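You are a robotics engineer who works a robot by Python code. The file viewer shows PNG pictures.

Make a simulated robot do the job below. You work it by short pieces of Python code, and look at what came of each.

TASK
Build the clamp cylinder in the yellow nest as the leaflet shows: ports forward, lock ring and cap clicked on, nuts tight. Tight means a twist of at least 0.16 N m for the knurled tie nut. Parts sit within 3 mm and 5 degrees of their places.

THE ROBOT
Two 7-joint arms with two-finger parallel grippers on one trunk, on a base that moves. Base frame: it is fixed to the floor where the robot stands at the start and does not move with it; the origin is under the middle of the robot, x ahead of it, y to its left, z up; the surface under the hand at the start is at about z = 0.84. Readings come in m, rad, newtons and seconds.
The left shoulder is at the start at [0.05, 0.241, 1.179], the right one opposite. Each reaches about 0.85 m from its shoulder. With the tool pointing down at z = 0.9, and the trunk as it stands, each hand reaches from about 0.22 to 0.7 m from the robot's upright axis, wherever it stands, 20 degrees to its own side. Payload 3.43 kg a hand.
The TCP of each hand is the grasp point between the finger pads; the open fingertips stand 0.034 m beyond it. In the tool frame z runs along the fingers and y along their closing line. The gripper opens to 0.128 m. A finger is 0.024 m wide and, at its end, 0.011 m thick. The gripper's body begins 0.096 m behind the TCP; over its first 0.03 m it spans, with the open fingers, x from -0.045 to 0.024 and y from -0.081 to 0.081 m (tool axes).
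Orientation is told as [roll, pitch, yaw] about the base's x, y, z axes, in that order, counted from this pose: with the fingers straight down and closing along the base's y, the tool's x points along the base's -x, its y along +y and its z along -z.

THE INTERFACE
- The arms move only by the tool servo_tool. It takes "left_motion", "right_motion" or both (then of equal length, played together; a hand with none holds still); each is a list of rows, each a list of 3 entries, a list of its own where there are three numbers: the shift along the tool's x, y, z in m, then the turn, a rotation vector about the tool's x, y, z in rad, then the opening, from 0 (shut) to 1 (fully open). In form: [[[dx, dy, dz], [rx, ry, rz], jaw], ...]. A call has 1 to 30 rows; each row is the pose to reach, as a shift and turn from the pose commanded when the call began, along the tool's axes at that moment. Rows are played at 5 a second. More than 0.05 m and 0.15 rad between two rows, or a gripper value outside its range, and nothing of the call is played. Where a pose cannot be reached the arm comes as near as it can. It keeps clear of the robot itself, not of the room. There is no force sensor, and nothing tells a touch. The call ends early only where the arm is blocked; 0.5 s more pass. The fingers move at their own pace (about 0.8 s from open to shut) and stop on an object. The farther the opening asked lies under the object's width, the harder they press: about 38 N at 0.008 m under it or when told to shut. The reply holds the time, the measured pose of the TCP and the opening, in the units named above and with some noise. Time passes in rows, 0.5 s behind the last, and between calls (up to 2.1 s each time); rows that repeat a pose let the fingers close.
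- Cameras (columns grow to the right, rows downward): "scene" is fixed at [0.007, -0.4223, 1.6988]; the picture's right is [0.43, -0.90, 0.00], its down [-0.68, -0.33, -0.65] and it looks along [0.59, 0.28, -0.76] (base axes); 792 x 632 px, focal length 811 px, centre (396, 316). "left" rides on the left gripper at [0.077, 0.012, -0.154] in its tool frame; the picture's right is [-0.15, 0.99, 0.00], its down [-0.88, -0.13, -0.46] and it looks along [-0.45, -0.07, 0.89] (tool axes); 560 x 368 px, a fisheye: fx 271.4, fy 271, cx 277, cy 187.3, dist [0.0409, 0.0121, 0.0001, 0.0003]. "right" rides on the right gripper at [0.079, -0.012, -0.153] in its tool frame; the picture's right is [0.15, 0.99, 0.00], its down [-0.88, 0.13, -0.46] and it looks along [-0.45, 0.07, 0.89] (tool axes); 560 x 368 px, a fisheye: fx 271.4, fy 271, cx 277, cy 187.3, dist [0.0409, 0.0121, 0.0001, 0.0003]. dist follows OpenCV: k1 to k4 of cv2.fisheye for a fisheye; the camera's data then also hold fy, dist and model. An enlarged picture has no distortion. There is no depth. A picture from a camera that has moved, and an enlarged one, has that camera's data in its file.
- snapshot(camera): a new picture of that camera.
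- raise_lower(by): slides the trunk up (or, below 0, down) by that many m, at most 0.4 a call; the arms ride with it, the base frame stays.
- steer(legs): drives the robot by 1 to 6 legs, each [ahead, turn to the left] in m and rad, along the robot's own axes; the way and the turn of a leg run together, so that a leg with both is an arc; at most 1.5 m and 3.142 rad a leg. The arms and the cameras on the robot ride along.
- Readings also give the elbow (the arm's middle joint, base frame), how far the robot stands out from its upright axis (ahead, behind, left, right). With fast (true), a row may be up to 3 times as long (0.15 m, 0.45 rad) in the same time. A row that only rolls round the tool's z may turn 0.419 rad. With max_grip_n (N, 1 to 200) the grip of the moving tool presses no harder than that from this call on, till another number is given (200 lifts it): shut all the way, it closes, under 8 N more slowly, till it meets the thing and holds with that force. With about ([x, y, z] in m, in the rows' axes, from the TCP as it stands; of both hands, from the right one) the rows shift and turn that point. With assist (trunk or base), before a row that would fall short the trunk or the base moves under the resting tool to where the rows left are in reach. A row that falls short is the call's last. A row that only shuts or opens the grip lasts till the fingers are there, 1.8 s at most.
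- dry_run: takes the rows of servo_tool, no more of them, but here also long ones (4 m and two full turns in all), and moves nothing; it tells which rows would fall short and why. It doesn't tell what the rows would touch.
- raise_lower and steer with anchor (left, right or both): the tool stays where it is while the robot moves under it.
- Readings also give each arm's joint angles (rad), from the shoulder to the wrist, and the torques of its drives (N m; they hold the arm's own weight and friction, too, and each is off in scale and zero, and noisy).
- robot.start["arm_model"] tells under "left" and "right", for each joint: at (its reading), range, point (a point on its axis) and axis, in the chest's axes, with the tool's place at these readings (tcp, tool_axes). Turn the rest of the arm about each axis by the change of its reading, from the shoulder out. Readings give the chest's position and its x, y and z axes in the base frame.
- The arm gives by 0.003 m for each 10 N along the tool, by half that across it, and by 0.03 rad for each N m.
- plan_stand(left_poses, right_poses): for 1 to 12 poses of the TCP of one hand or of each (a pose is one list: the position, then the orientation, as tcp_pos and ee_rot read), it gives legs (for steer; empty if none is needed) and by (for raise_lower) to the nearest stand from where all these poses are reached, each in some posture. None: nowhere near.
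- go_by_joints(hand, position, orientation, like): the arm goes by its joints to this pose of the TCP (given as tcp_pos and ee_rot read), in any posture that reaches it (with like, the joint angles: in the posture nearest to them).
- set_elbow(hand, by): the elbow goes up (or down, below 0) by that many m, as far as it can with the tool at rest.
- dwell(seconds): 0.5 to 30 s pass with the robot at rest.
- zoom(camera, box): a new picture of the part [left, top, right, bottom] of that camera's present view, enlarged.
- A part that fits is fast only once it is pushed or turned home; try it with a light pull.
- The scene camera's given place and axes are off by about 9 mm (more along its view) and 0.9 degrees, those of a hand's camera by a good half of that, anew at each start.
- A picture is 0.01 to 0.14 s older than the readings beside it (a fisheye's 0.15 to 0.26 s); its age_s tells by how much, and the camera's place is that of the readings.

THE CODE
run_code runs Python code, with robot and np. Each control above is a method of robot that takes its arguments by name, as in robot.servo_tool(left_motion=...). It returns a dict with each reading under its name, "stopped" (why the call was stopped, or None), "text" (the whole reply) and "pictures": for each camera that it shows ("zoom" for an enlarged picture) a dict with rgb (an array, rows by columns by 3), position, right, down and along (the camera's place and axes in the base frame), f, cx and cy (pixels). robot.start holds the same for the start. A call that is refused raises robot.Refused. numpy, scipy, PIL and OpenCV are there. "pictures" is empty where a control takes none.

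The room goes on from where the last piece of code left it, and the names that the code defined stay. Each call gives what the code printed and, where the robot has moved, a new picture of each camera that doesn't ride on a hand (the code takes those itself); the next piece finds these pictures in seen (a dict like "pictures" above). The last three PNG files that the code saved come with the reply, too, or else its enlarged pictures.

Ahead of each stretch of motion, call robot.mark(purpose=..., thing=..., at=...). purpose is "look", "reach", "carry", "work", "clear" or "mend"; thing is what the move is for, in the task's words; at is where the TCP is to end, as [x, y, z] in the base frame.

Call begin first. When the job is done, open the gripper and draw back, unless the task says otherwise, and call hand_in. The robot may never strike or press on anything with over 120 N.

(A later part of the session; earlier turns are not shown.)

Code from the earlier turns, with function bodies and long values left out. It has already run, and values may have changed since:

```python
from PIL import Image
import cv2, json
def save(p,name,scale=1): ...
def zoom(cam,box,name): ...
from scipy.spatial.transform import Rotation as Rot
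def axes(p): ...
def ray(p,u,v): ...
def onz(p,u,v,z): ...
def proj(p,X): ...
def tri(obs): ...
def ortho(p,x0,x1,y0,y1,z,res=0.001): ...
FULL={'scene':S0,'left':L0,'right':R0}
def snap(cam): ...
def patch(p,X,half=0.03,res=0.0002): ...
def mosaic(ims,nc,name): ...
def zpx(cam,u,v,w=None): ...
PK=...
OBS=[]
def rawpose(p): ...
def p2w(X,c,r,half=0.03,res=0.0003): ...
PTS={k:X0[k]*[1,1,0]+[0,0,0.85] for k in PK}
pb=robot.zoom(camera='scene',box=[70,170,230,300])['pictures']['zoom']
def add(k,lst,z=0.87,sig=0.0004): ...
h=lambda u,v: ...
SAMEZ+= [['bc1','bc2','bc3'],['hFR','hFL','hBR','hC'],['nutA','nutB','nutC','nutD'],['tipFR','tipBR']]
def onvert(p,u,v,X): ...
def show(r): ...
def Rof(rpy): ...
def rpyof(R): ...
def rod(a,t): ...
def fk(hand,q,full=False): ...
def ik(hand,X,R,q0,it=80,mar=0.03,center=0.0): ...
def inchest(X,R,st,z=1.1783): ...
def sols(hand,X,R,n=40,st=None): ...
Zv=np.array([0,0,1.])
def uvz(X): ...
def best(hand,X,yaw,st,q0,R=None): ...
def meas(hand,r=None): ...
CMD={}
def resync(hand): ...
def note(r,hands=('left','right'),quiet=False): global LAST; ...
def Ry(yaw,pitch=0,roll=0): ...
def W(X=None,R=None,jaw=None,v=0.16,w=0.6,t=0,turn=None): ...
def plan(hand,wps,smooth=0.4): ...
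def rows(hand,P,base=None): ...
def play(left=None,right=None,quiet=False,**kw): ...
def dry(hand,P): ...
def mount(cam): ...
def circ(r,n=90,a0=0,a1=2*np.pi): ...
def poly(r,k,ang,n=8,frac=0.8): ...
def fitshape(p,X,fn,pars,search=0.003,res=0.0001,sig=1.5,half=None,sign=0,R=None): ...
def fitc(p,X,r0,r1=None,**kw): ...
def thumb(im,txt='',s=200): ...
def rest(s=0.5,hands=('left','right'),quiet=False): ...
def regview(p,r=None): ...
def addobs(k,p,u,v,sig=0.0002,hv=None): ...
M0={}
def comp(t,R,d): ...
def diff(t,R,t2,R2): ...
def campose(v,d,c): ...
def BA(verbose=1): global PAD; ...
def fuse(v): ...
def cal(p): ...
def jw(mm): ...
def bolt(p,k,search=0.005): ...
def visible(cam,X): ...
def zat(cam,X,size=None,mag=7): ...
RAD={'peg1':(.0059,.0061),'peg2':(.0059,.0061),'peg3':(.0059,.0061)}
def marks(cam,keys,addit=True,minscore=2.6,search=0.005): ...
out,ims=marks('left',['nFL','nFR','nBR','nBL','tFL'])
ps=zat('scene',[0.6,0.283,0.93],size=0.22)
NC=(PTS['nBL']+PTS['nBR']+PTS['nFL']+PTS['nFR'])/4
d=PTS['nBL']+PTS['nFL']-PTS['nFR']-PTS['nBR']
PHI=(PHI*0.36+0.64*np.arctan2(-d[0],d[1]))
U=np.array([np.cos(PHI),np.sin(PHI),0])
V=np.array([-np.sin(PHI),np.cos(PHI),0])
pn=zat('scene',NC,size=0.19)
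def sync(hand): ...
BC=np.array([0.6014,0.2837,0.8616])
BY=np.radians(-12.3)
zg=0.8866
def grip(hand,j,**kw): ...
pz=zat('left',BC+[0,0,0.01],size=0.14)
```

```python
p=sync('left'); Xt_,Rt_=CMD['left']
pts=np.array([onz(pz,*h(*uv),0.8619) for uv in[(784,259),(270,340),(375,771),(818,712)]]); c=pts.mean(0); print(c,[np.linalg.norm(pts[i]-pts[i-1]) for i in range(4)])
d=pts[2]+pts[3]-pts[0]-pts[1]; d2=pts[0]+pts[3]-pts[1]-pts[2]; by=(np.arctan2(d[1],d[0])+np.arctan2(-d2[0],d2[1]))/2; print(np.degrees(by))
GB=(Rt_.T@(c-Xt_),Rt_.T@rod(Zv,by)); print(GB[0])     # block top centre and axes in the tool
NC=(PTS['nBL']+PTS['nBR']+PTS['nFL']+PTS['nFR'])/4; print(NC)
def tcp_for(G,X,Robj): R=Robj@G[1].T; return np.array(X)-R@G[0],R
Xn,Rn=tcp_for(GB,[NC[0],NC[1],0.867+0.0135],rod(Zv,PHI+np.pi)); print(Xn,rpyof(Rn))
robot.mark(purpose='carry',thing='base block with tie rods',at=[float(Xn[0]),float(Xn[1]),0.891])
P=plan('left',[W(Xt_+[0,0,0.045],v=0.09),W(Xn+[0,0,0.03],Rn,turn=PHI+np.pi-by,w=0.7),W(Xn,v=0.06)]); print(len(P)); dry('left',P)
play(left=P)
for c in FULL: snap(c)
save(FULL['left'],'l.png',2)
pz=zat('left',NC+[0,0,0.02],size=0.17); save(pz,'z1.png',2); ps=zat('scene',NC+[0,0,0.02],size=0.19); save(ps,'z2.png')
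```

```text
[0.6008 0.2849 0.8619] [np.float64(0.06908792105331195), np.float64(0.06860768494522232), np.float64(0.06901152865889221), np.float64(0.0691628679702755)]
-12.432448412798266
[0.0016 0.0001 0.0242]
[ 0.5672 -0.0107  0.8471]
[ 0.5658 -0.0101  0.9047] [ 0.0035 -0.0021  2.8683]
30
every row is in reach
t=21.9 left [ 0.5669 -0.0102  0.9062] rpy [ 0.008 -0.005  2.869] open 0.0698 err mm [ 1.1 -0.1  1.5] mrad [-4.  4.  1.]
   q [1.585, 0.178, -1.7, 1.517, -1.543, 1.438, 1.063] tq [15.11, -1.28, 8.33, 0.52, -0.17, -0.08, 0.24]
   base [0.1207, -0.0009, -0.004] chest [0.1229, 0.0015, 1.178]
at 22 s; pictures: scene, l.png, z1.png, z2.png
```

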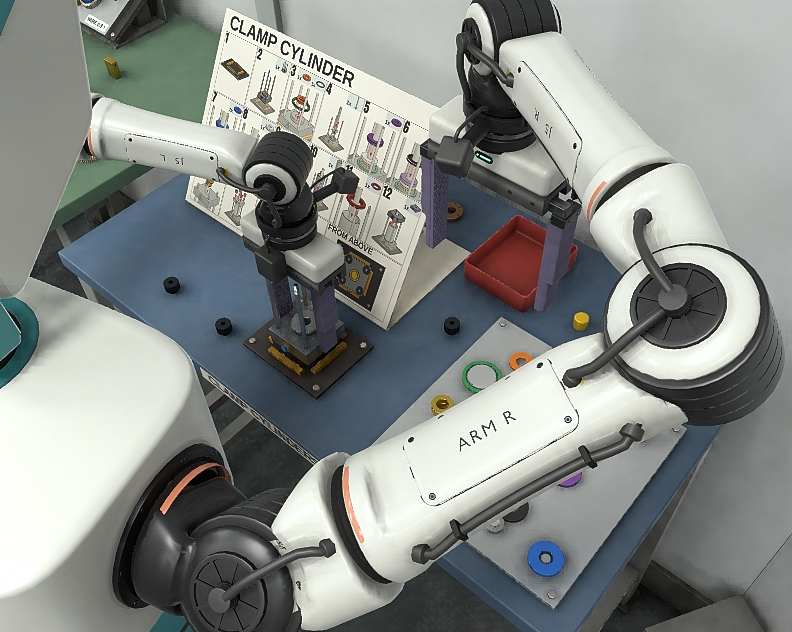

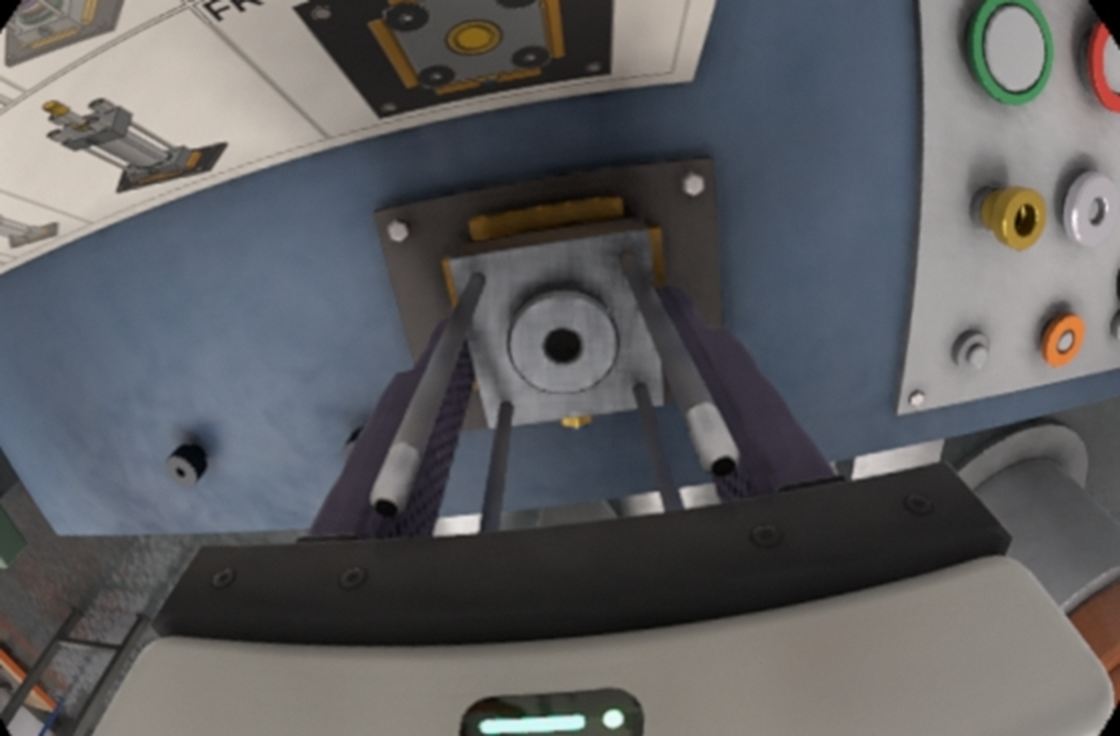

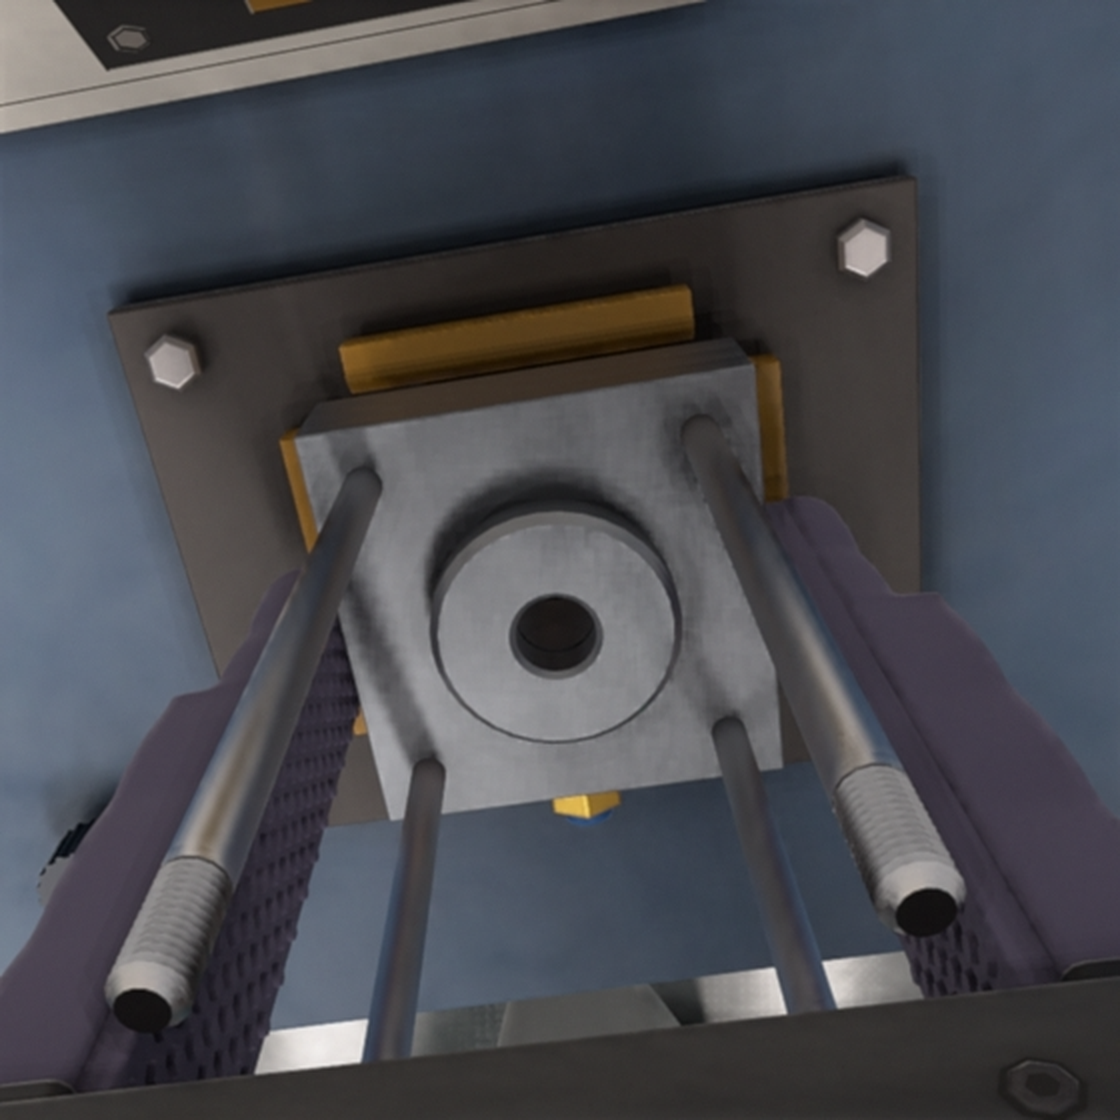

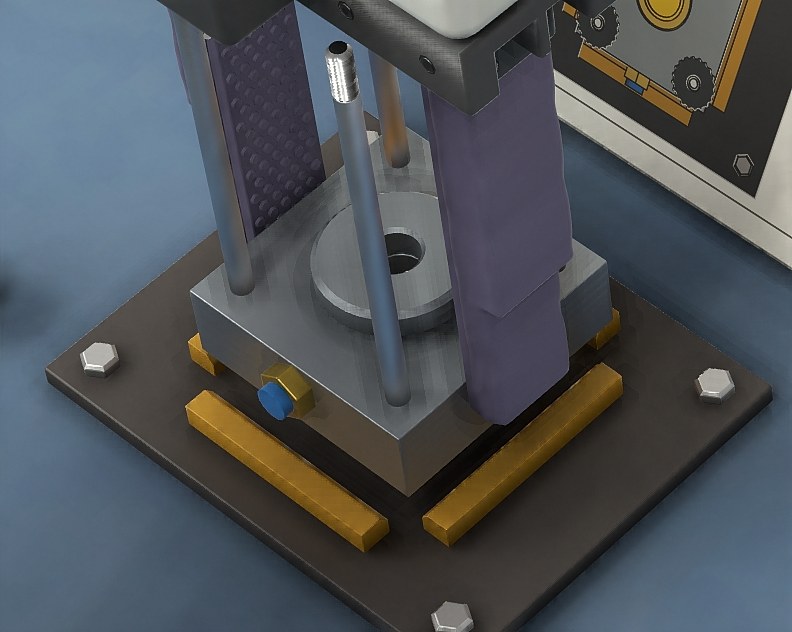

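```python
out,ims=marks('left',['nBR','nBL','tFL','peg1'],minscore=2.2)
for k,r0,r1 in [('green',.0182,.0186),('bush',.0128,.0134),('orA',.0155,.016)]:
    p=zat('left',PTS[k]); X,par,s,im=fitc(p,PTS[k],r0,r1,search=0.004); print(k,np.round((X-PTS[k])*1000,1),par,s); ims.append(thumb(im,k))
    if k!='orA': addobs(k,p,*proj(p,X)[0],sig=0.0005)
o2,i2=marks('scene',['nFL','nFR','nBR']); ims+=i2
mosaic(ims,5,'m0.png')
add('k1',[(ps,190,291),(pz,*h(390,820))],sig=0.0002); add('k2',[(ps,400,439),(pz,*h(781,768))],sig=0.0002); add('k3',[(ps,607,262),(pz,*h(754,363))],sig=0.0002); add('k4',[(ps,385,126),(pz,*h(294,436))],sig=0.0004)
BA(2)
NC=(PTS['nBL']+PTS['nBR']+PTS['nFL']+PTS['nFR'])/4; print('NC',NC)
for k in('k1','k2','k3','k4'): print(k,np.round((uvz(PTS[k])-uvz(NC)*[1,1,0])*1000,1))
```

```text
nBR left [-1.6  0.9] 5.2  | nBL left [-1.6  1. ] 4.7  | tFL left [-1.3  0.8] 4.0  | peg1 left [-0.9  1.2] 1.8 skip | 
green [-0.3  3.1  0. ] (np.float64(0.0186),) 3.668731524486315
bush [-0.7  1.6  0. ] (np.float64(0.013299999999999998),) 2.4894121719461193
orA [-0.4  1.2  0. ] (np.float64(0.015899999999999997),) 2.9944184273754084
nFL scene [0.2 0.3] 4.8  | nFR scene [0.4 0.2] 4.1  | nBR scene [0.3 0.3] 4.5  | 
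scene [  3.2  -4.    3.6  -7.7 -14.9  12.7] +- [1.  1.2 1.1 1.3 1.  0.9]
left [-3.3  0.8 -1.9  1.4 -4.1  2.6] +- [0.3 0.4 0.7 1.3 1.1 0.9]
right [-5.3  7.7  2.9  2.  -7.   0.3] +- [0.3 0.4 0.8 1.7 1.4 1.1]
pad [0.0116 0.0649 0.034 ] rms mm 0.3 worst [('k4', 'left', 1.6), ('k4', 'scene', 1.19), ('peg2', 'left', 0.72), ('tFR', 'left', 0.63), ('bc3', 'right', 0.62)]
left [0.3548 0.0861 1.2897] tcp dev [ 0.2  0.1  0.1 -1.3  0.3 -0.8] pic dev [ 1.6  1.   0.4 -0.7  0.  -2.5]
right [ 0.3267 -0.3067  1.305 ] tcp dev [-0.   0.4 -0.4  1.6  1.2  0.2] pic dev [-1.2 -1.5 -1.  -0.4 -0.1 -0.1]
left [0.4787 0.085  1.2905] tcp dev [-0.5 -0.3  0.1  0.3 -0.8 -0.3] pic dev [ 0.   0.9  0.2  0.2 -0.5  1.4]
right [ 0.4933 -0.2389  1.2737] tcp dev [ 0.4  0.1  0.4  0.2  0.2 -0.5] pic dev [-0.7 -1.3 -0.7  0.2  0.2  0.1]
left [0.5276 0.3101 1.1981] tcp dev [ 0.6  0.7  0.3  0.4 -0.3  0.3] pic dev [ 0.5 -0.1 -0.1  0.7  0.   0.1]
left [0.528  0.3115 1.0417] tcp dev [ 0.2 -0.5 -1.2  0.7 -0.2 -0.9] pic dev [ 0.7  0.3 -0.7  0.1  0.1  0.1]
left [ 0.6402 -0.0422  1.0596] tcp dev [ 0.7  0.5 -0.  -0.7  0.4  0.9] pic dev [-0.2  0.3  0.3  0.1 -0.2  0.8]
NC [ 0.5665 -0.0105  0.8479]
k1 [-32.6  34.4 880.8]
k2 [-32.3 -35.1 881.4]
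k3 [ 37.2 -35.3 880.8]
k4 [ 35.8  36.5 878. ]
at 22 s; pictures: m0.png
```

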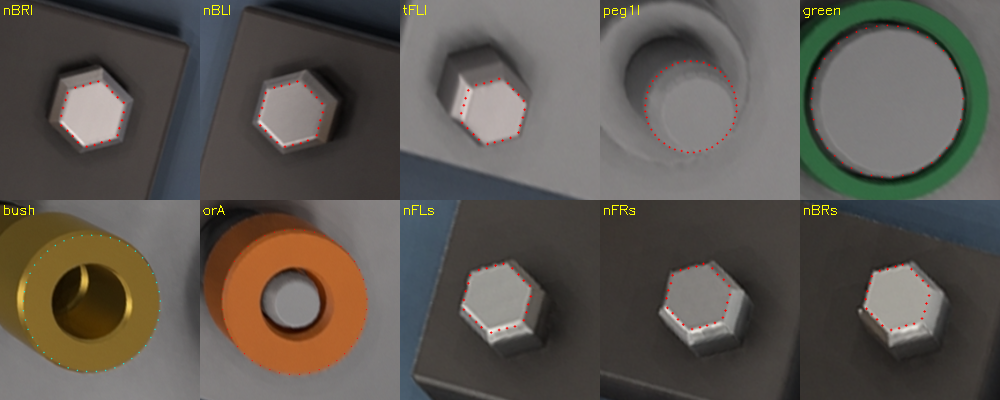

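```python
OBS[:]=[o for o in OBS if o['k']!='k4']
X,R=CMD['left']; X1=X-0.0023*U+0.0004*V
robot.mark(purpose='carry',thing='base block with tie rods',at=[float(x) for x in X1-[0,0,0.0145]])
play(left=plan('left',[W(X1-[0,0,0.003],t=0.3),W(X1-[0,0,0.0145],v=0.02)]))
for c in FULL: snap(c)
pz=zat('left',NC+[0,0,0.02],size=0.17); save(pz,'z1.png',2); ps=zat('scene',NC+[0,0,0.02],size=0.19); save(ps,'z2.png')
def mark_pts(p,Xs,name=None,scale=1,col=(255,0,0)):
    im=cv2.resize(p['rgb'],None,fx=scale,fy=scale,interpolation=cv2.INTER_CUBIC).copy()
    for u,v in proj(p,np.array(Xs)): cv2.circle(im,(int(round(u*scale)),int(round(v*scale))),1,col,-1)
    if name: Image.fromarray(im).save(name)
    return im
sq=[[NC[0],NC[1],0.867]+0.0348*(a*U+b*V) for a in(-1,1) for b in np.linspace(-1,1,15)]+[[NC[0],NC[1],0.867]+0.0348*(b*U+a*V) for a in(-1,1) for b in np.linspace(-1,1,15)]
mark_pts(ps,sq,'z2.png')
```

```text
t=23.5 left [ 0.5653 -0.0103  0.893 ] rpy [ 0.006 -0.003  2.875] open 0.0698 err mm [ 1.6 -1.2  2.8] mrad [-2.  2.  7.]
   q [1.562, 0.18, -1.717, 1.527, -1.567, 1.417, 1.08] tq [14.18, -0.44, 7.0, 0.42, 0.19, 0.47, 0.16]
   base [0.1207, -0.0009, -0.004] chest [0.1227, 0.0013, 1.1781]
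at 24 s; pictures: scene, z1.png, z2.png
```

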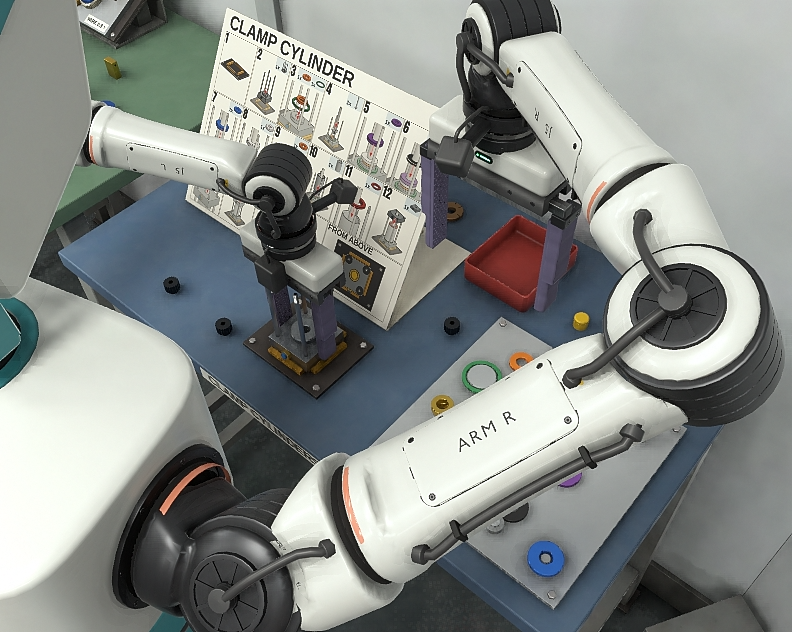

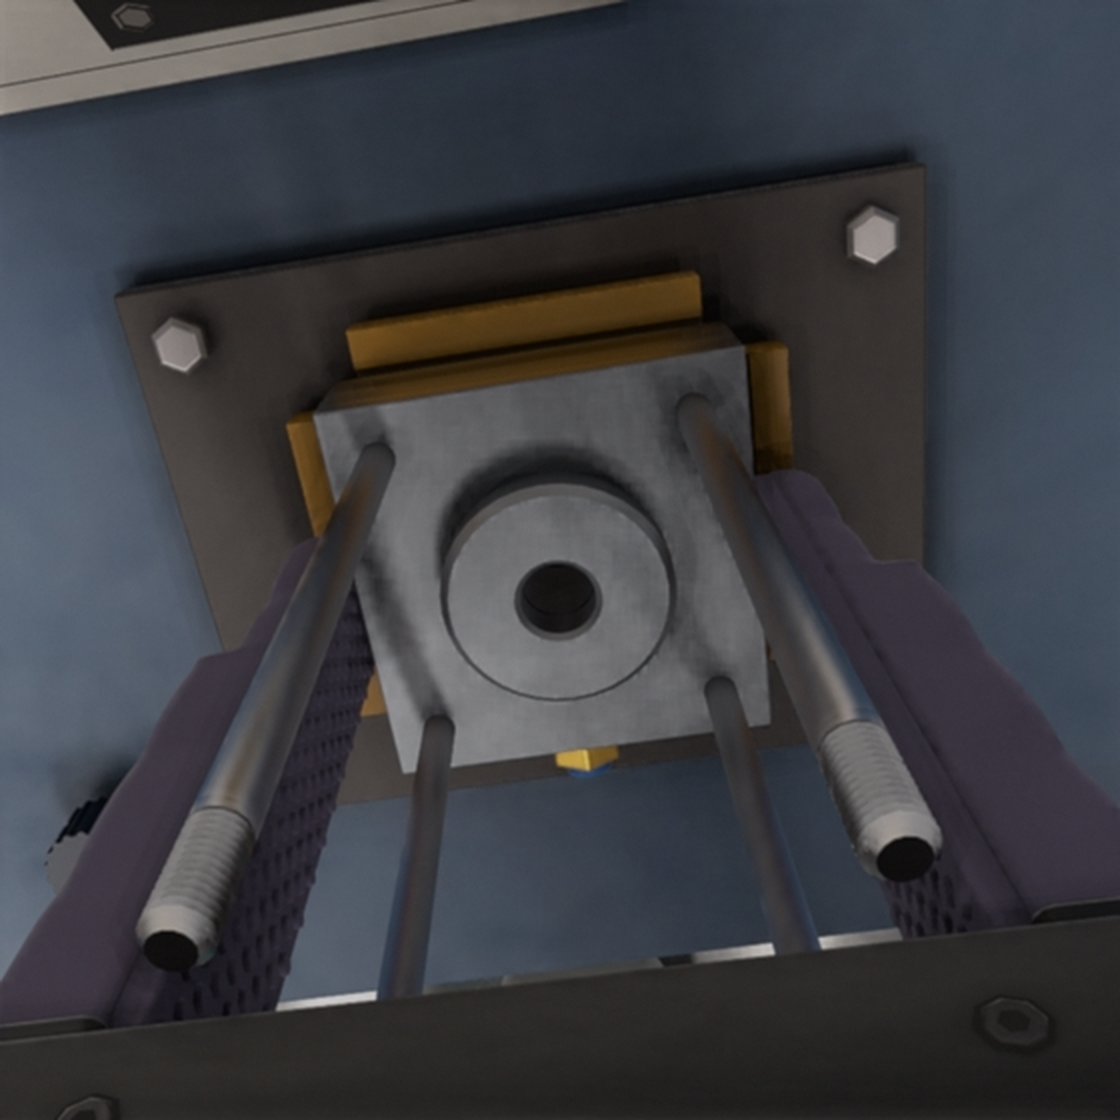

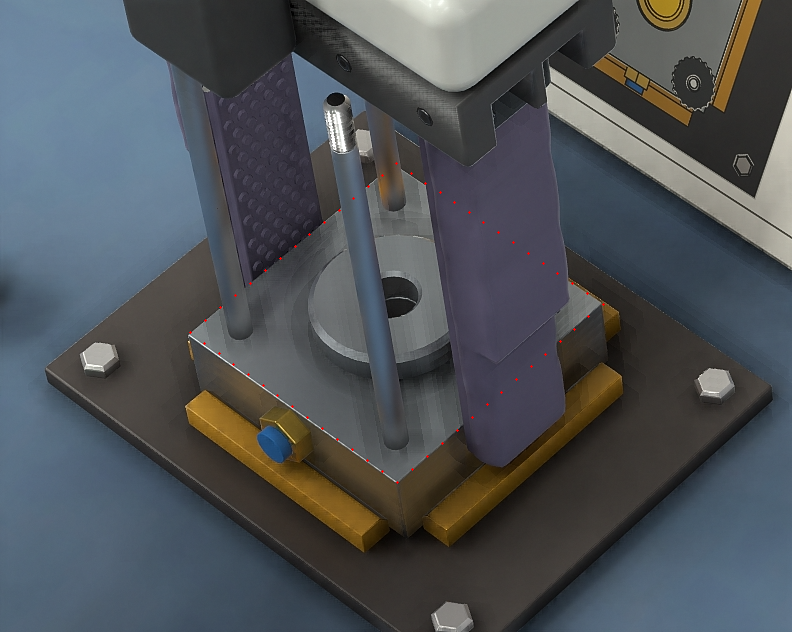

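```python
sync('left'); X,R=CMD['left']
Robs=Ry(PHI-np.pi/2,np.radians(-47)); Cobs=np.array([NC[0],NC[1],1.08])+0.35*V-0.012*U
Xobs=Cobs-Robs@M0['left'][0]; print(Xobs)
robot.mark(purpose='clear',thing='base block with tie rods',at=[float(x) for x in Xobs])
Rmid=rod(Zv,0.9)@Ry(PHI+np.pi,np.radians(-20))
P=plan('left',[W(jaw=jw(84),t=0.5),W(X+[0,0,0.15],v=0.14),W(Xobs+[0,0,0.045]-0.03*V,Rmid,1.0,w=0.7),W(Xobs,Robs,w=0.7)]); print(len(P)); dry('left',P)
```

```text
[0.5926 0.1741 1.0313]
23
every row is in reach
at 24 s; pictures: scene
```

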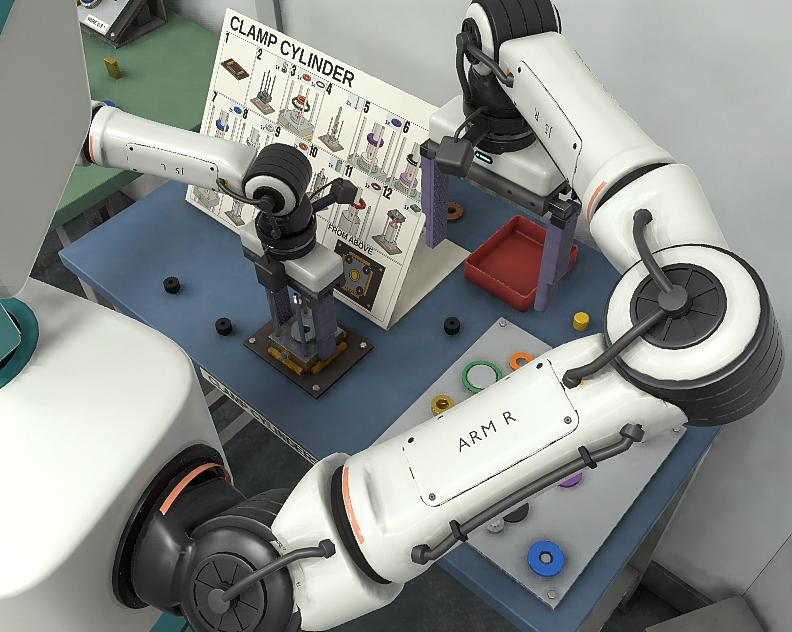

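```python
def boxpts(x0,x1,y0,y1,z0,z1,s=0.004):
    g=[np.linspace(a,b,max(2,int(abs(b-a)/s)+1)) for a,b in((x0,x1),(y0,y1),(z0,z1))]; G=np.stack(np.meshgrid(*g,indexing='ij'),-1)
    m=np.zeros(G.shape[:3],bool); m[[0,-1]]=True; m[:,[0,-1]]=True; m[:,:,[0,-1]]=True; return G[m]
FING=np.vstack([boxpts(-.012,.012,0,.011,0.004,.034,0.003),boxpts(-.012,.012,0,.018,-.096,0.004)])
BODY=np.vstack([boxpts(-.045,.024,-.081,.081,-.16,-.096,0.006),boxpts(.05,.11,-.035,.035,-.20,-.14,0.008)])
OBST={}   # name: (x,y,r,ztop)
for a in(-1,1):
    for b in(-1,1): q=NC+0.026*(a*U+b*V); OBST['tie%+d%+d'%(a,b)]=(q[0],q[1],0.003,0.985)
OBST['tube']=(0.755,-0.41,0.0235,0.935); OBST['rod']=(0.6146,-0.4441,0.007,0.999); OBST['head']=(0.645,-0.3485,0.045,0.874); OBST['bush']=(0.5359,-0.22,0.014,0.874)
def clear(P,width=None,skip=(),held=None,sub=3):
    best={}
    PP=[]
    for a,b in zip(P[:-1],P[1:]):
        for s in np.arange(sub)/sub: PP.append((a[0]+(b[0]-a[0])*s,a[1]@Rot.from_rotvec(Rot.from_matrix(a[1].T@b[1]).as_rotvec()*s).as_matrix(),a[2]+(b[2]-a[2])*s))
    for i,(X,R,j) in enumerate(PP+[P[-1]]):
        g=max(j*0.1283,width or 0)/2; f=FING+[0,g,0]; Q=np.vstack([f,f*[1,-1,1],BODY]+([held] if held is not None else []))@R.T+X
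        D={k:np.hypot(np.maximum(np.hypot(Q[:,0]-x,Q[:,1]-y)-r,0),np.maximum(Q[:,2]-z,0)).min() for k,(x,y,r,z) in OBST.items() if k not in skip}
        u,v=Q@U,Q@V; m=(v>0.085)&(v<0.52)&(Q[:,2]<1.115)
        if m.any(): D['leaflet']=((0.636+(Q[m,2]-0.84)*0.566-u[m])*0.87).min()
        D['table']=Q[:,2].min()-0.84
        for k,d in D.items():
            if d<best.get(k,(9,))[0]: best[k]=(d,i/sub)
    print('clearance mm:',{k:(round(float(d)*1000,1),round(i,1)) for k,(d,i) in best.items() if d<0.03},'rows',len(P))
    return min(d for k,(d,i) in best.items() if k!='table')
assert clear(P,0.07)>0.002
play(left=P)
for c in FULL: snap(c)
save(FULL['left'],'l.png',2); save(zat('left',NC+[0,0,0.08],size=0.2),'z0.png',2)
```

```text
clearance mm: {'tie-1-1': (4.0, 0.0), 'tie-1+1': (3.6, 0.0), 'tie+1-1': (3.9, 0.0), 'tie+1+1': (3.6, 0.0), 'table': (18.4, 0.0)} rows 23
t=28.6 left [0.5932 0.1748 1.0301] rpy [ 0.    -0.823 -1.839] open 0.1265 err mm [ 0.6  0.7 -1.2] mrad [-3.  1.  1.]
   q [1.511, 0.937, -1.447, 1.482, -0.819, 1.422, 1.812] tq [12.64, -1.28, 7.37, 0.93, 0.66, -0.03, 0.18]
   base [0.1207, -0.0009, -0.004] chest [0.1226, 0.0015, 1.178]
at 29 s; pictures: scene, l.png, z0.png
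```

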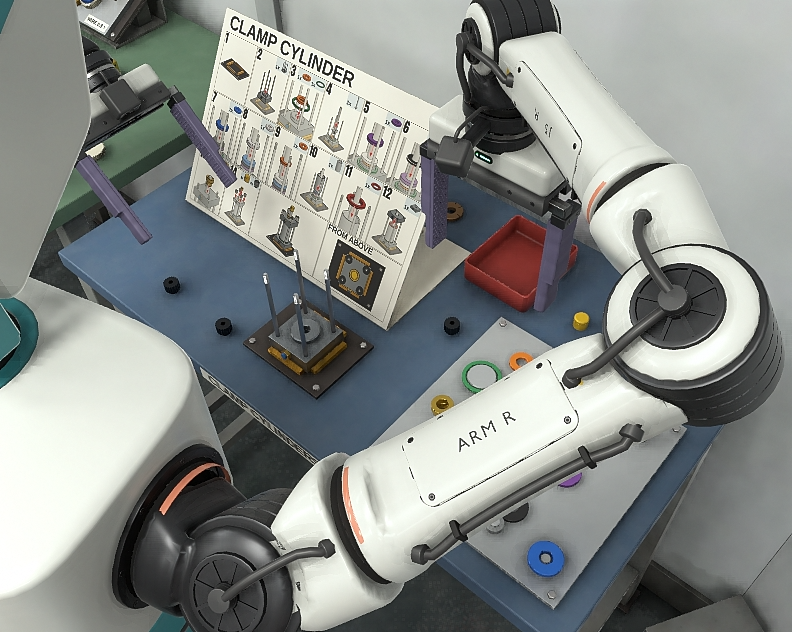

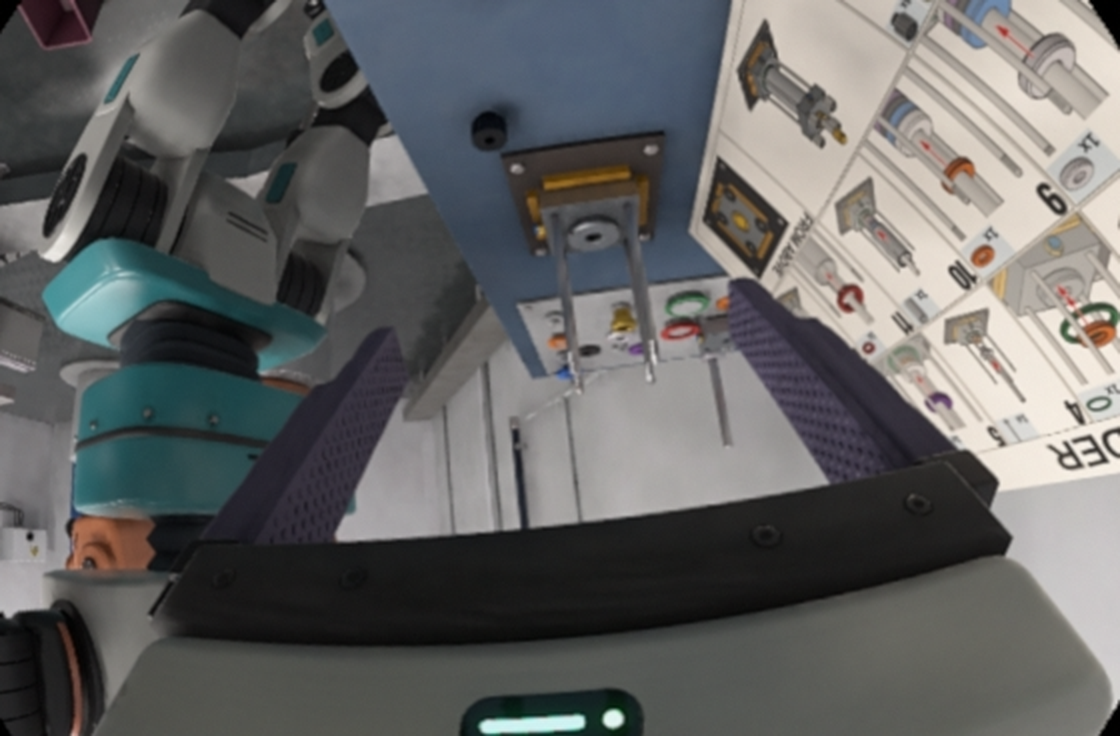

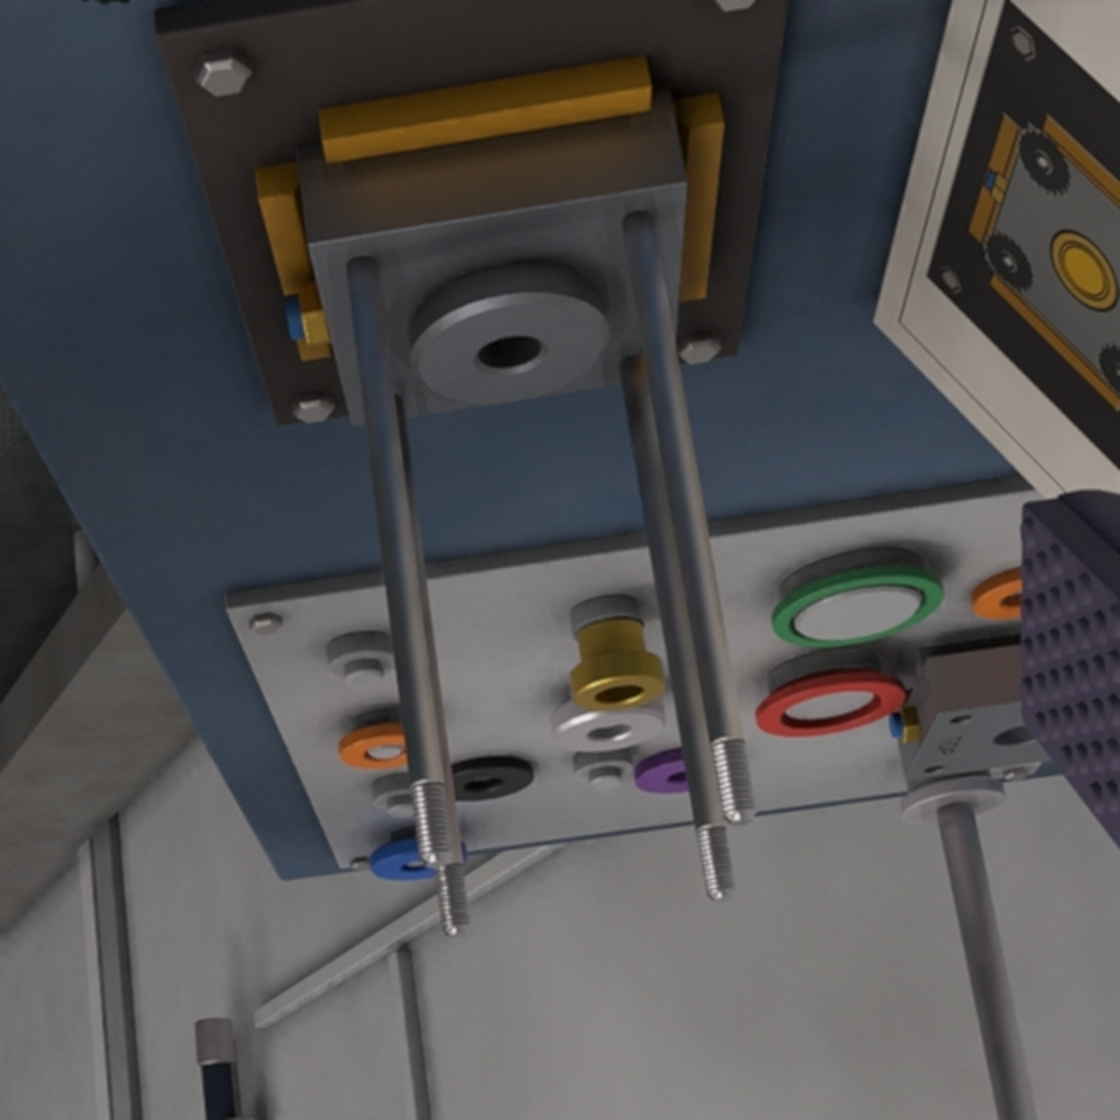

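```python
def elev(p,X,hw,z0,z1,res=0.0002,tick=0.005,lab=2,D=None):
    """upright view on the vertical plane through X that faces the camera; ticks in mm"""
    X=np.array(X,float)
    if D is None: d=X-p['position']; D=np.cross([d[0],d[1],0],Zv); D/=np.linalg.norm(D)
    a=np.arange(-hw,hw,res); z=np.arange(z1,z0,-res); Q=X*[1,1,0]+a[None,:,None]*D+z[:,None,None]*Zv
    uv=proj(p,Q.reshape(-1,3)).reshape(len(z),len(a),2).astype(np.float32); im=cv2.remap(p['rgb'],uv[...,0],uv[...,1],cv2.INTER_CUBIC).copy()
    for i in range(int(np.ceil(z0/tick)),int(z1/tick)+1):
        r=int(round((z1-i*tick)/res)); cv2.line(im,(0,r),(10 if i%lab else 18,r),(255,255,0),1); cv2.line(im,(len(a)-10,r),(len(a),r),(255,255,0),1)
        if i%lab==0: cv2.putText(im,'%d'%round(i*tick*1000),(20,r+4),0,0.4,(255,255,0),1)
    for i in range(-int(hw/tick),int(hw/tick)+1):
        c=int(round((hw+i*tick)/res)); L_=16 if i==0 else 7; cv2.line(im,(c,0),(c,L_),(255,255,0),1); cv2.line(im,(c,len(z)-L_),(c,len(z)),(255,255,0),1)
    return im
out,ims=marks('left',['nFL','nFR','nBR','nBL','tFL'],minscore=2.0)
o2,i2=marks('scene',['nBL','tFR']); ims+=i2
o3,i3=marks('right',['nFL','nFR','nBR','nBL','tFL','tFR','peg1','peg2','peg3']); ims+=i3
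AX=np.array([NC[0],NC[1],0.8752])
for cam in('left','scene','right'):
    p=zat(cam,AX); X,par,s,im=fitc(p,AX,0.0168,0.0180,search=0.003); print(cam,X,par,s); ims.append(thumb(im,'boss'+cam[0])); 
    PTS.setdefault('boss',AX.copy()); addobs('boss',p,*proj(p,X)[0],sig=0.0003)
mosaic(ims,7,'m0.png')
BA(2); print(PTS['boss'])
pT={c:zat(c,[NC[0],NC[1],0.98],size=0.11) for c in FULL}
mosaic([pT[c]['rgb'] for c in('left','right')],2,'m1.png'); save(pT['scene'],'z0.png')
```

```text
nFL left [-0.5 -3.6] 3.4  | nFR left [-0.2 -5.2] 2.6  | nBR left [ 0.4 -4.4] 2.2  | nBL left [ 0.  -2.7] 3.2  | tFL left [2.8 1. ] 1.6 skip | 
nBL scene [0.  1.2] 2.6 skip | tFR scene [ 0.  -0.3] 3.1  | 
nFL right [0.5 0.2] 4.8  | nFR right [0.3 0.1] 5.3  | nBR right [0.4 0. ] 4.2  | nBL right [0.6 0.1] 3.5  | tFL right [0.2 0.3] 5.1  | peg1 right [0.4 0. ] 2.6  | peg2 right [0.6 0. ] 2.8  | peg3 right [ 0.5 -0. ] 3.2  | 
left [ 0.5671 -0.0098  0.8752] (np.float64(0.01799999999999999),) 1.3630603112453612
scene [ 0.5655 -0.0126  0.8752] (np.float64(0.01799999999999999),) 1.3083411608114142
right [ 0.5668 -0.0094  0.8752] (np.float64(0.01799999999999999),) 2.0948161314910254
scene [  3.4  -4.    3.1  -7.1 -15.1  12.2] +- [1.  1.1 1.1 1.2 1.  0.8]
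left [-3.1  1.  -2.7  1.7 -5.1  2.4] +- [0.3 0.3 0.6 1.2 1.1 0.9]
right [-5.3  7.8  2.1  1.8 -6.9 -0. ] +- [0.3 0.4 0.6 1.5 1.3 1. ]
pad [0.0116 0.0651 0.0338] rms mm 0.3 worst [('boss', 'scene', 1.44), ('boss', 'right', 1.39), ('peg2', 'left', 0.82), ('tipFR', 'right', 0.66), ('red', 'scene', 0.65)]
left [0.3548 0.0861 1.2897] tcp dev [ 0.1  0.1 -0.  -1.7 -0.  -1.2] pic dev [ 1.7  0.8  0.3 -0.  -0.5 -1.9]
right [ 0.3267 -0.3067  1.305 ] tcp dev [-0.2  0.3 -0.5  1.5  1.3  0.2] pic dev [-1.1 -1.4 -0.9 -0.2 -0.5  0.1]
left [0.4787 0.085  1.2905] tcp dev [-0.7 -0.3  0.1  0.4 -1.  -0.4] pic dev [ 0.2  0.9  0.   0.5 -0.8  1.8]
right [ 0.4933 -0.2389  1.2737] tcp dev [ 0.3  0.1  0.2  0.3  0.3 -0.5] pic dev [-0.5 -1.2 -0.6  0.2 -0.2  0.2]
left [0.5276 0.3101 1.1981] tcp dev [ 0.5  0.7  0.2  0.5 -0.3 -0. ] pic dev [ 0.6 -0.1 -0.2  0.8 -0.2  0.6]
left [0.528  0.3115 1.0417] tcp dev [ 0.1 -0.7 -1.4  0.9 -0.2 -0.9] pic dev [ 0.6  0.1 -0.7  0.2 -0.1  0.3]
left [ 0.6402 -0.0422  1.0596] tcp dev [ 0.5  0.7 -0.2 -0.9  0.2  1.1] pic dev [-0.4  0.2  0.4 -0.2  0.2  0.8]
left [0.647  0.3303 1.0768] tcp dev [ 0.5 -0.5  0.4  0.2  0.5  0.4] pic dev [ 0.8  1.2  0.5  1.6 -0.3 -2.6]
right [ 0.4934 -0.2389  1.2736] tcp dev [ 0.2  0.1  0.1  0.5 -0.5  0. ] pic dev [-0.3 -1.1 -0.3  0.   0.9 -0.3]
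[ 0.5665 -0.0101  0.8741]
at 29 s; pictures: m0.png, m1.png, z0.png
```

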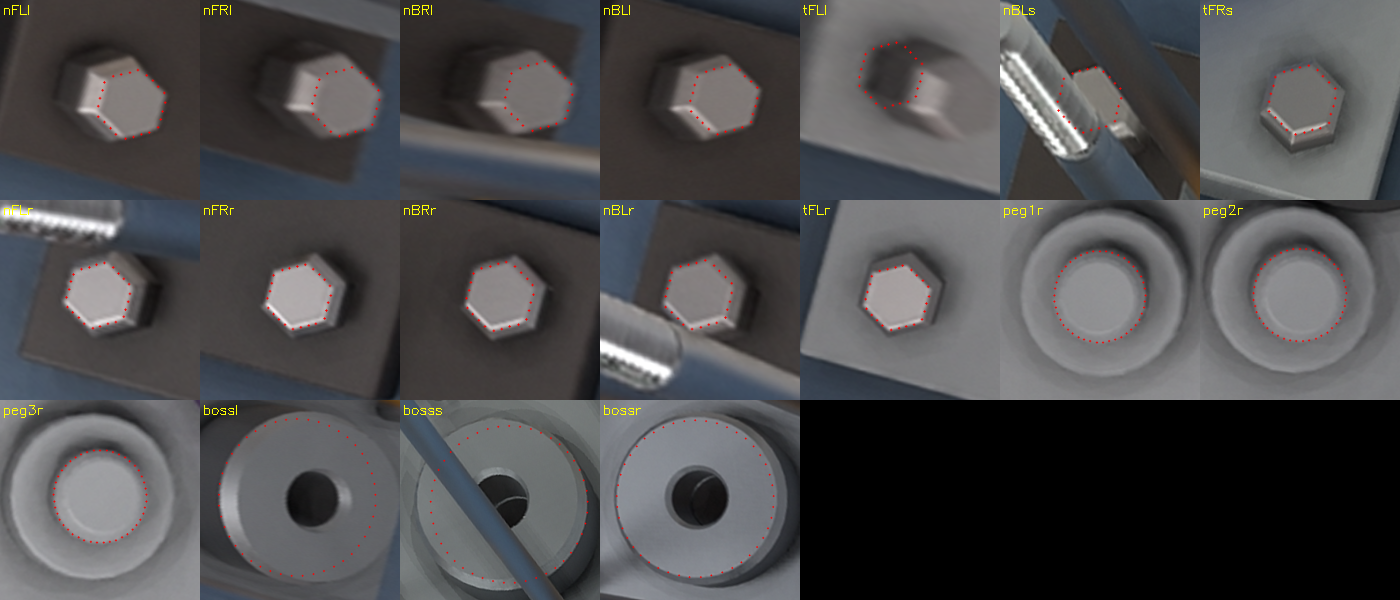

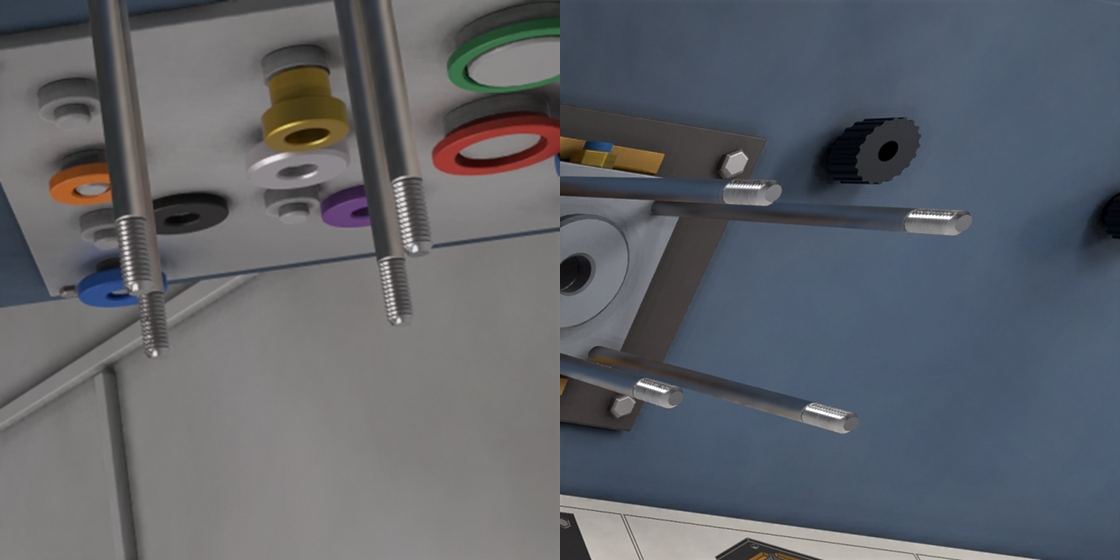

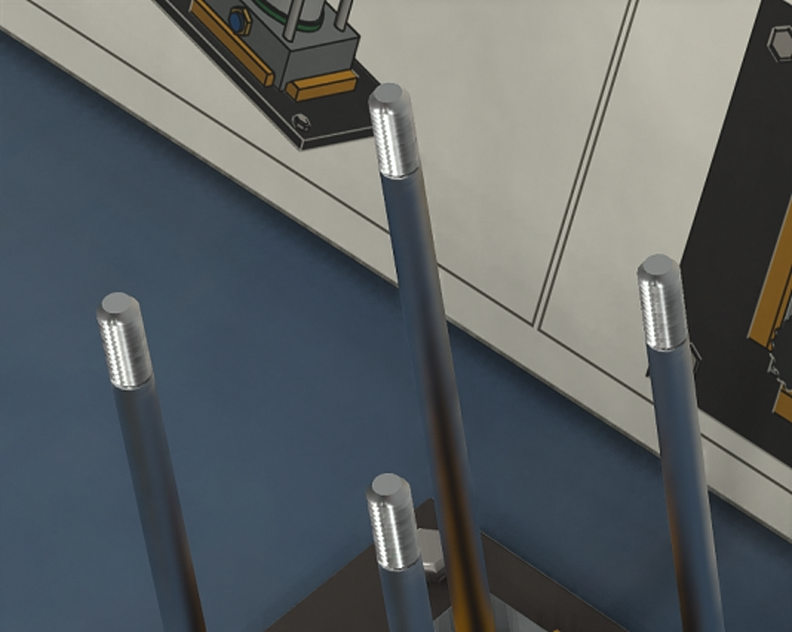

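```python
OBS[:]=[o for o in OBS if o['k']!='boss']; ims=[]
for cam in('left','scene','right'):
    p=zat(cam,AX); X,par,s,im=fitc(p,[NC[0],NC[1],0.875],0.0185,0.0200,search=0.004); print(cam,X,par,s); ims.append(thumb(im,'boss'+cam[0],300)); addobs('boss',p,*proj(p,X)[0],sig=0.0003)
for k,(s_,l_,r_) in dict(TFL=((118,302),(139,290),(963-560,222)),TFR=((388,484),(156,355),(773-560,193)),TBL=((389,93),(418,250),(851-560,423)),TBR=((657,264),(400,322),(675-560,398))).items():
    add(k,[(pT['scene'],*s_),(pT['right'],*r_)],sig=0.00015); add(k,[(pT['left'],*l_)],sig=0.0003)
SAMEZ.append(['TFL','TFR','TBL','TBR'])
BA(2); NC=(PTS['nBL']+PTS['nBR']+PTS['nFL']+PTS['nFR'])/4
for k in['boss','TFL','TFR','TBL','TBR']: print(k,PTS[k],np.round((uvz(PTS[k])-uvz(NC)*[1,1,0])*1000,1))
print(NC); mosaic(ims,3,'m0.png')
ims=[]
for k in['green','orB','red','bush','purple','orA']:
    p=zat('left',PTS[k],mag=8); ims.append(elev(p,PTS[k],0.04,0.835,0.885,res=0.0002))
mosaic(ims,3,'m1.png')
for k in PTS: 
    if k in PK: print(k,PTS[k])
```

```text
left [ 0.5664 -0.0104  0.875 ] (np.float64(0.01989999999999999),) 2.14448214564296
scene [ 0.5662 -0.0101  0.875 ] (np.float64(0.01979999999999999),) 2.7502388377541394
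right [ 0.5667 -0.0094  0.875 ] (np.float64(0.0185),) 3.8491361926590515
scene [  3.1  -3.7   3.   -6.8 -14.9  12. ] +- [1.  1.1 1.1 1.2 1.  0.7]
left [-3.1  1.  -2.8  1.6 -5.   2.4] +- [0.3 0.3 0.5 1.2 1.1 0.8]
right [-5.3  7.8  2.   1.6 -7.1 -0.1] +- [0.3 0.3 0.6 1.3 1.3 1. ]
pad [0.0116 0.0651 0.0338] rms mm 0.25 worst [('peg2', 'left', 0.81), ('tipFR', 'right', 0.68), ('red', 'scene', 0.65), ('bc3', 'right', 0.65), ('green', 'scene', 0.63)]
left [0.3548 0.0861 1.2897] tcp dev [ 0.2  0.1  0.  -1.6 -0.1 -1.3] pic dev [ 1.6  0.8  0.3 -0.1 -0.5 -1.9]
right [ 0.3267 -0.3067  1.305 ] tcp dev [-0.2  0.3 -0.4  1.4  1.2  0.2] pic dev [-1.1 -1.4 -0.9 -0.1 -0.5  0. ]
left [0.4787 0.085  1.2905] tcp dev [-0.7 -0.3  0.1  0.4 -1.  -0.4] pic dev [ 0.2  0.9  0.   0.5 -0.8  1.8]
right [ 0.4933 -0.2389  1.2737] tcp dev [ 0.2  0.1  0.2  0.2  0.3 -0.6] pic dev [-0.5 -1.2 -0.6  0.2 -0.2  0.2]
left [0.5276 0.3101 1.1981] tcp dev [ 0.5  0.7  0.2  0.5 -0.3  0. ] pic dev [ 0.6 -0.2 -0.3  0.9 -0.2  0.6]
left [0.528  0.3115 1.0417] tcp dev [ 0.1 -0.7 -1.3  0.9 -0.2 -0.9] pic dev [ 0.7  0.1 -0.8  0.2 -0.1  0.3]
left [ 0.6402 -0.0422  1.0596] tcp dev [ 0.5  0.7 -0.2 -0.9  0.2  1.1] pic dev [-0.4  0.2  0.3 -0.2  0.2  0.8]
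left [0.647  0.3303 1.0768] tcp dev [ 0.5 -0.5  0.3  0.2  0.6  0.3] pic dev [ 0.8  1.2  0.6  1.7 -0.2 -2.6]
right [ 0.4934 -0.2389  1.2736] tcp dev [ 0.2  0.2  0.   0.6 -0.4 -0. ] pic dev [-0.3 -1.1 -0.3 -0.1  1.  -0.2]
boss [ 0.5665 -0.0099  0.8752] [ -0.1   0.7 875.2]
TFL [0.5482 0.022  0.9857] [-26.2  26.7 985.7]
TFR [ 0.5348 -0.0282  0.9857] [-25.8 -25.3 985.7]
TBL [0.5985 0.0085 0.9856] [ 25.9  27.  985.6]
TBR [ 0.585  -0.0416  0.9857] [ 26.2 -24.9 985.7]
[ 0.5664 -0.0106  0.849 ]
nFL [0.5388 0.0592 0.849 ]
nFR [ 0.507  -0.0565  0.849 ]
nBR [ 0.594  -0.0805  0.849 ]
nBL [0.6258 0.0352 0.8489]
tFL [ 0.446  -0.1643  0.8486]
peg1 [ 0.4622 -0.2     0.8565]
peg2 [ 0.4257 -0.3313  0.8565]
peg3 [ 0.4983 -0.3513  0.8565]
orA [ 0.4439 -0.2655  0.8572]
blue [ 0.4077 -0.397   0.8572]
silver [ 0.5165 -0.2856  0.8623]
green [ 0.6057 -0.2446  0.8568]
red [ 0.5853 -0.3169  0.8587]
bush [ 0.535  -0.2202  0.8738]
orB [ 0.6532 -0.2821  0.8508]
black [ 0.4547 -0.3418  0.8504]
purple [ 0.5229 -0.3817  0.8526]
tFR [ 0.3769 -0.4152  0.8486]
at 29 s; pictures: m0.png, m1.png
```

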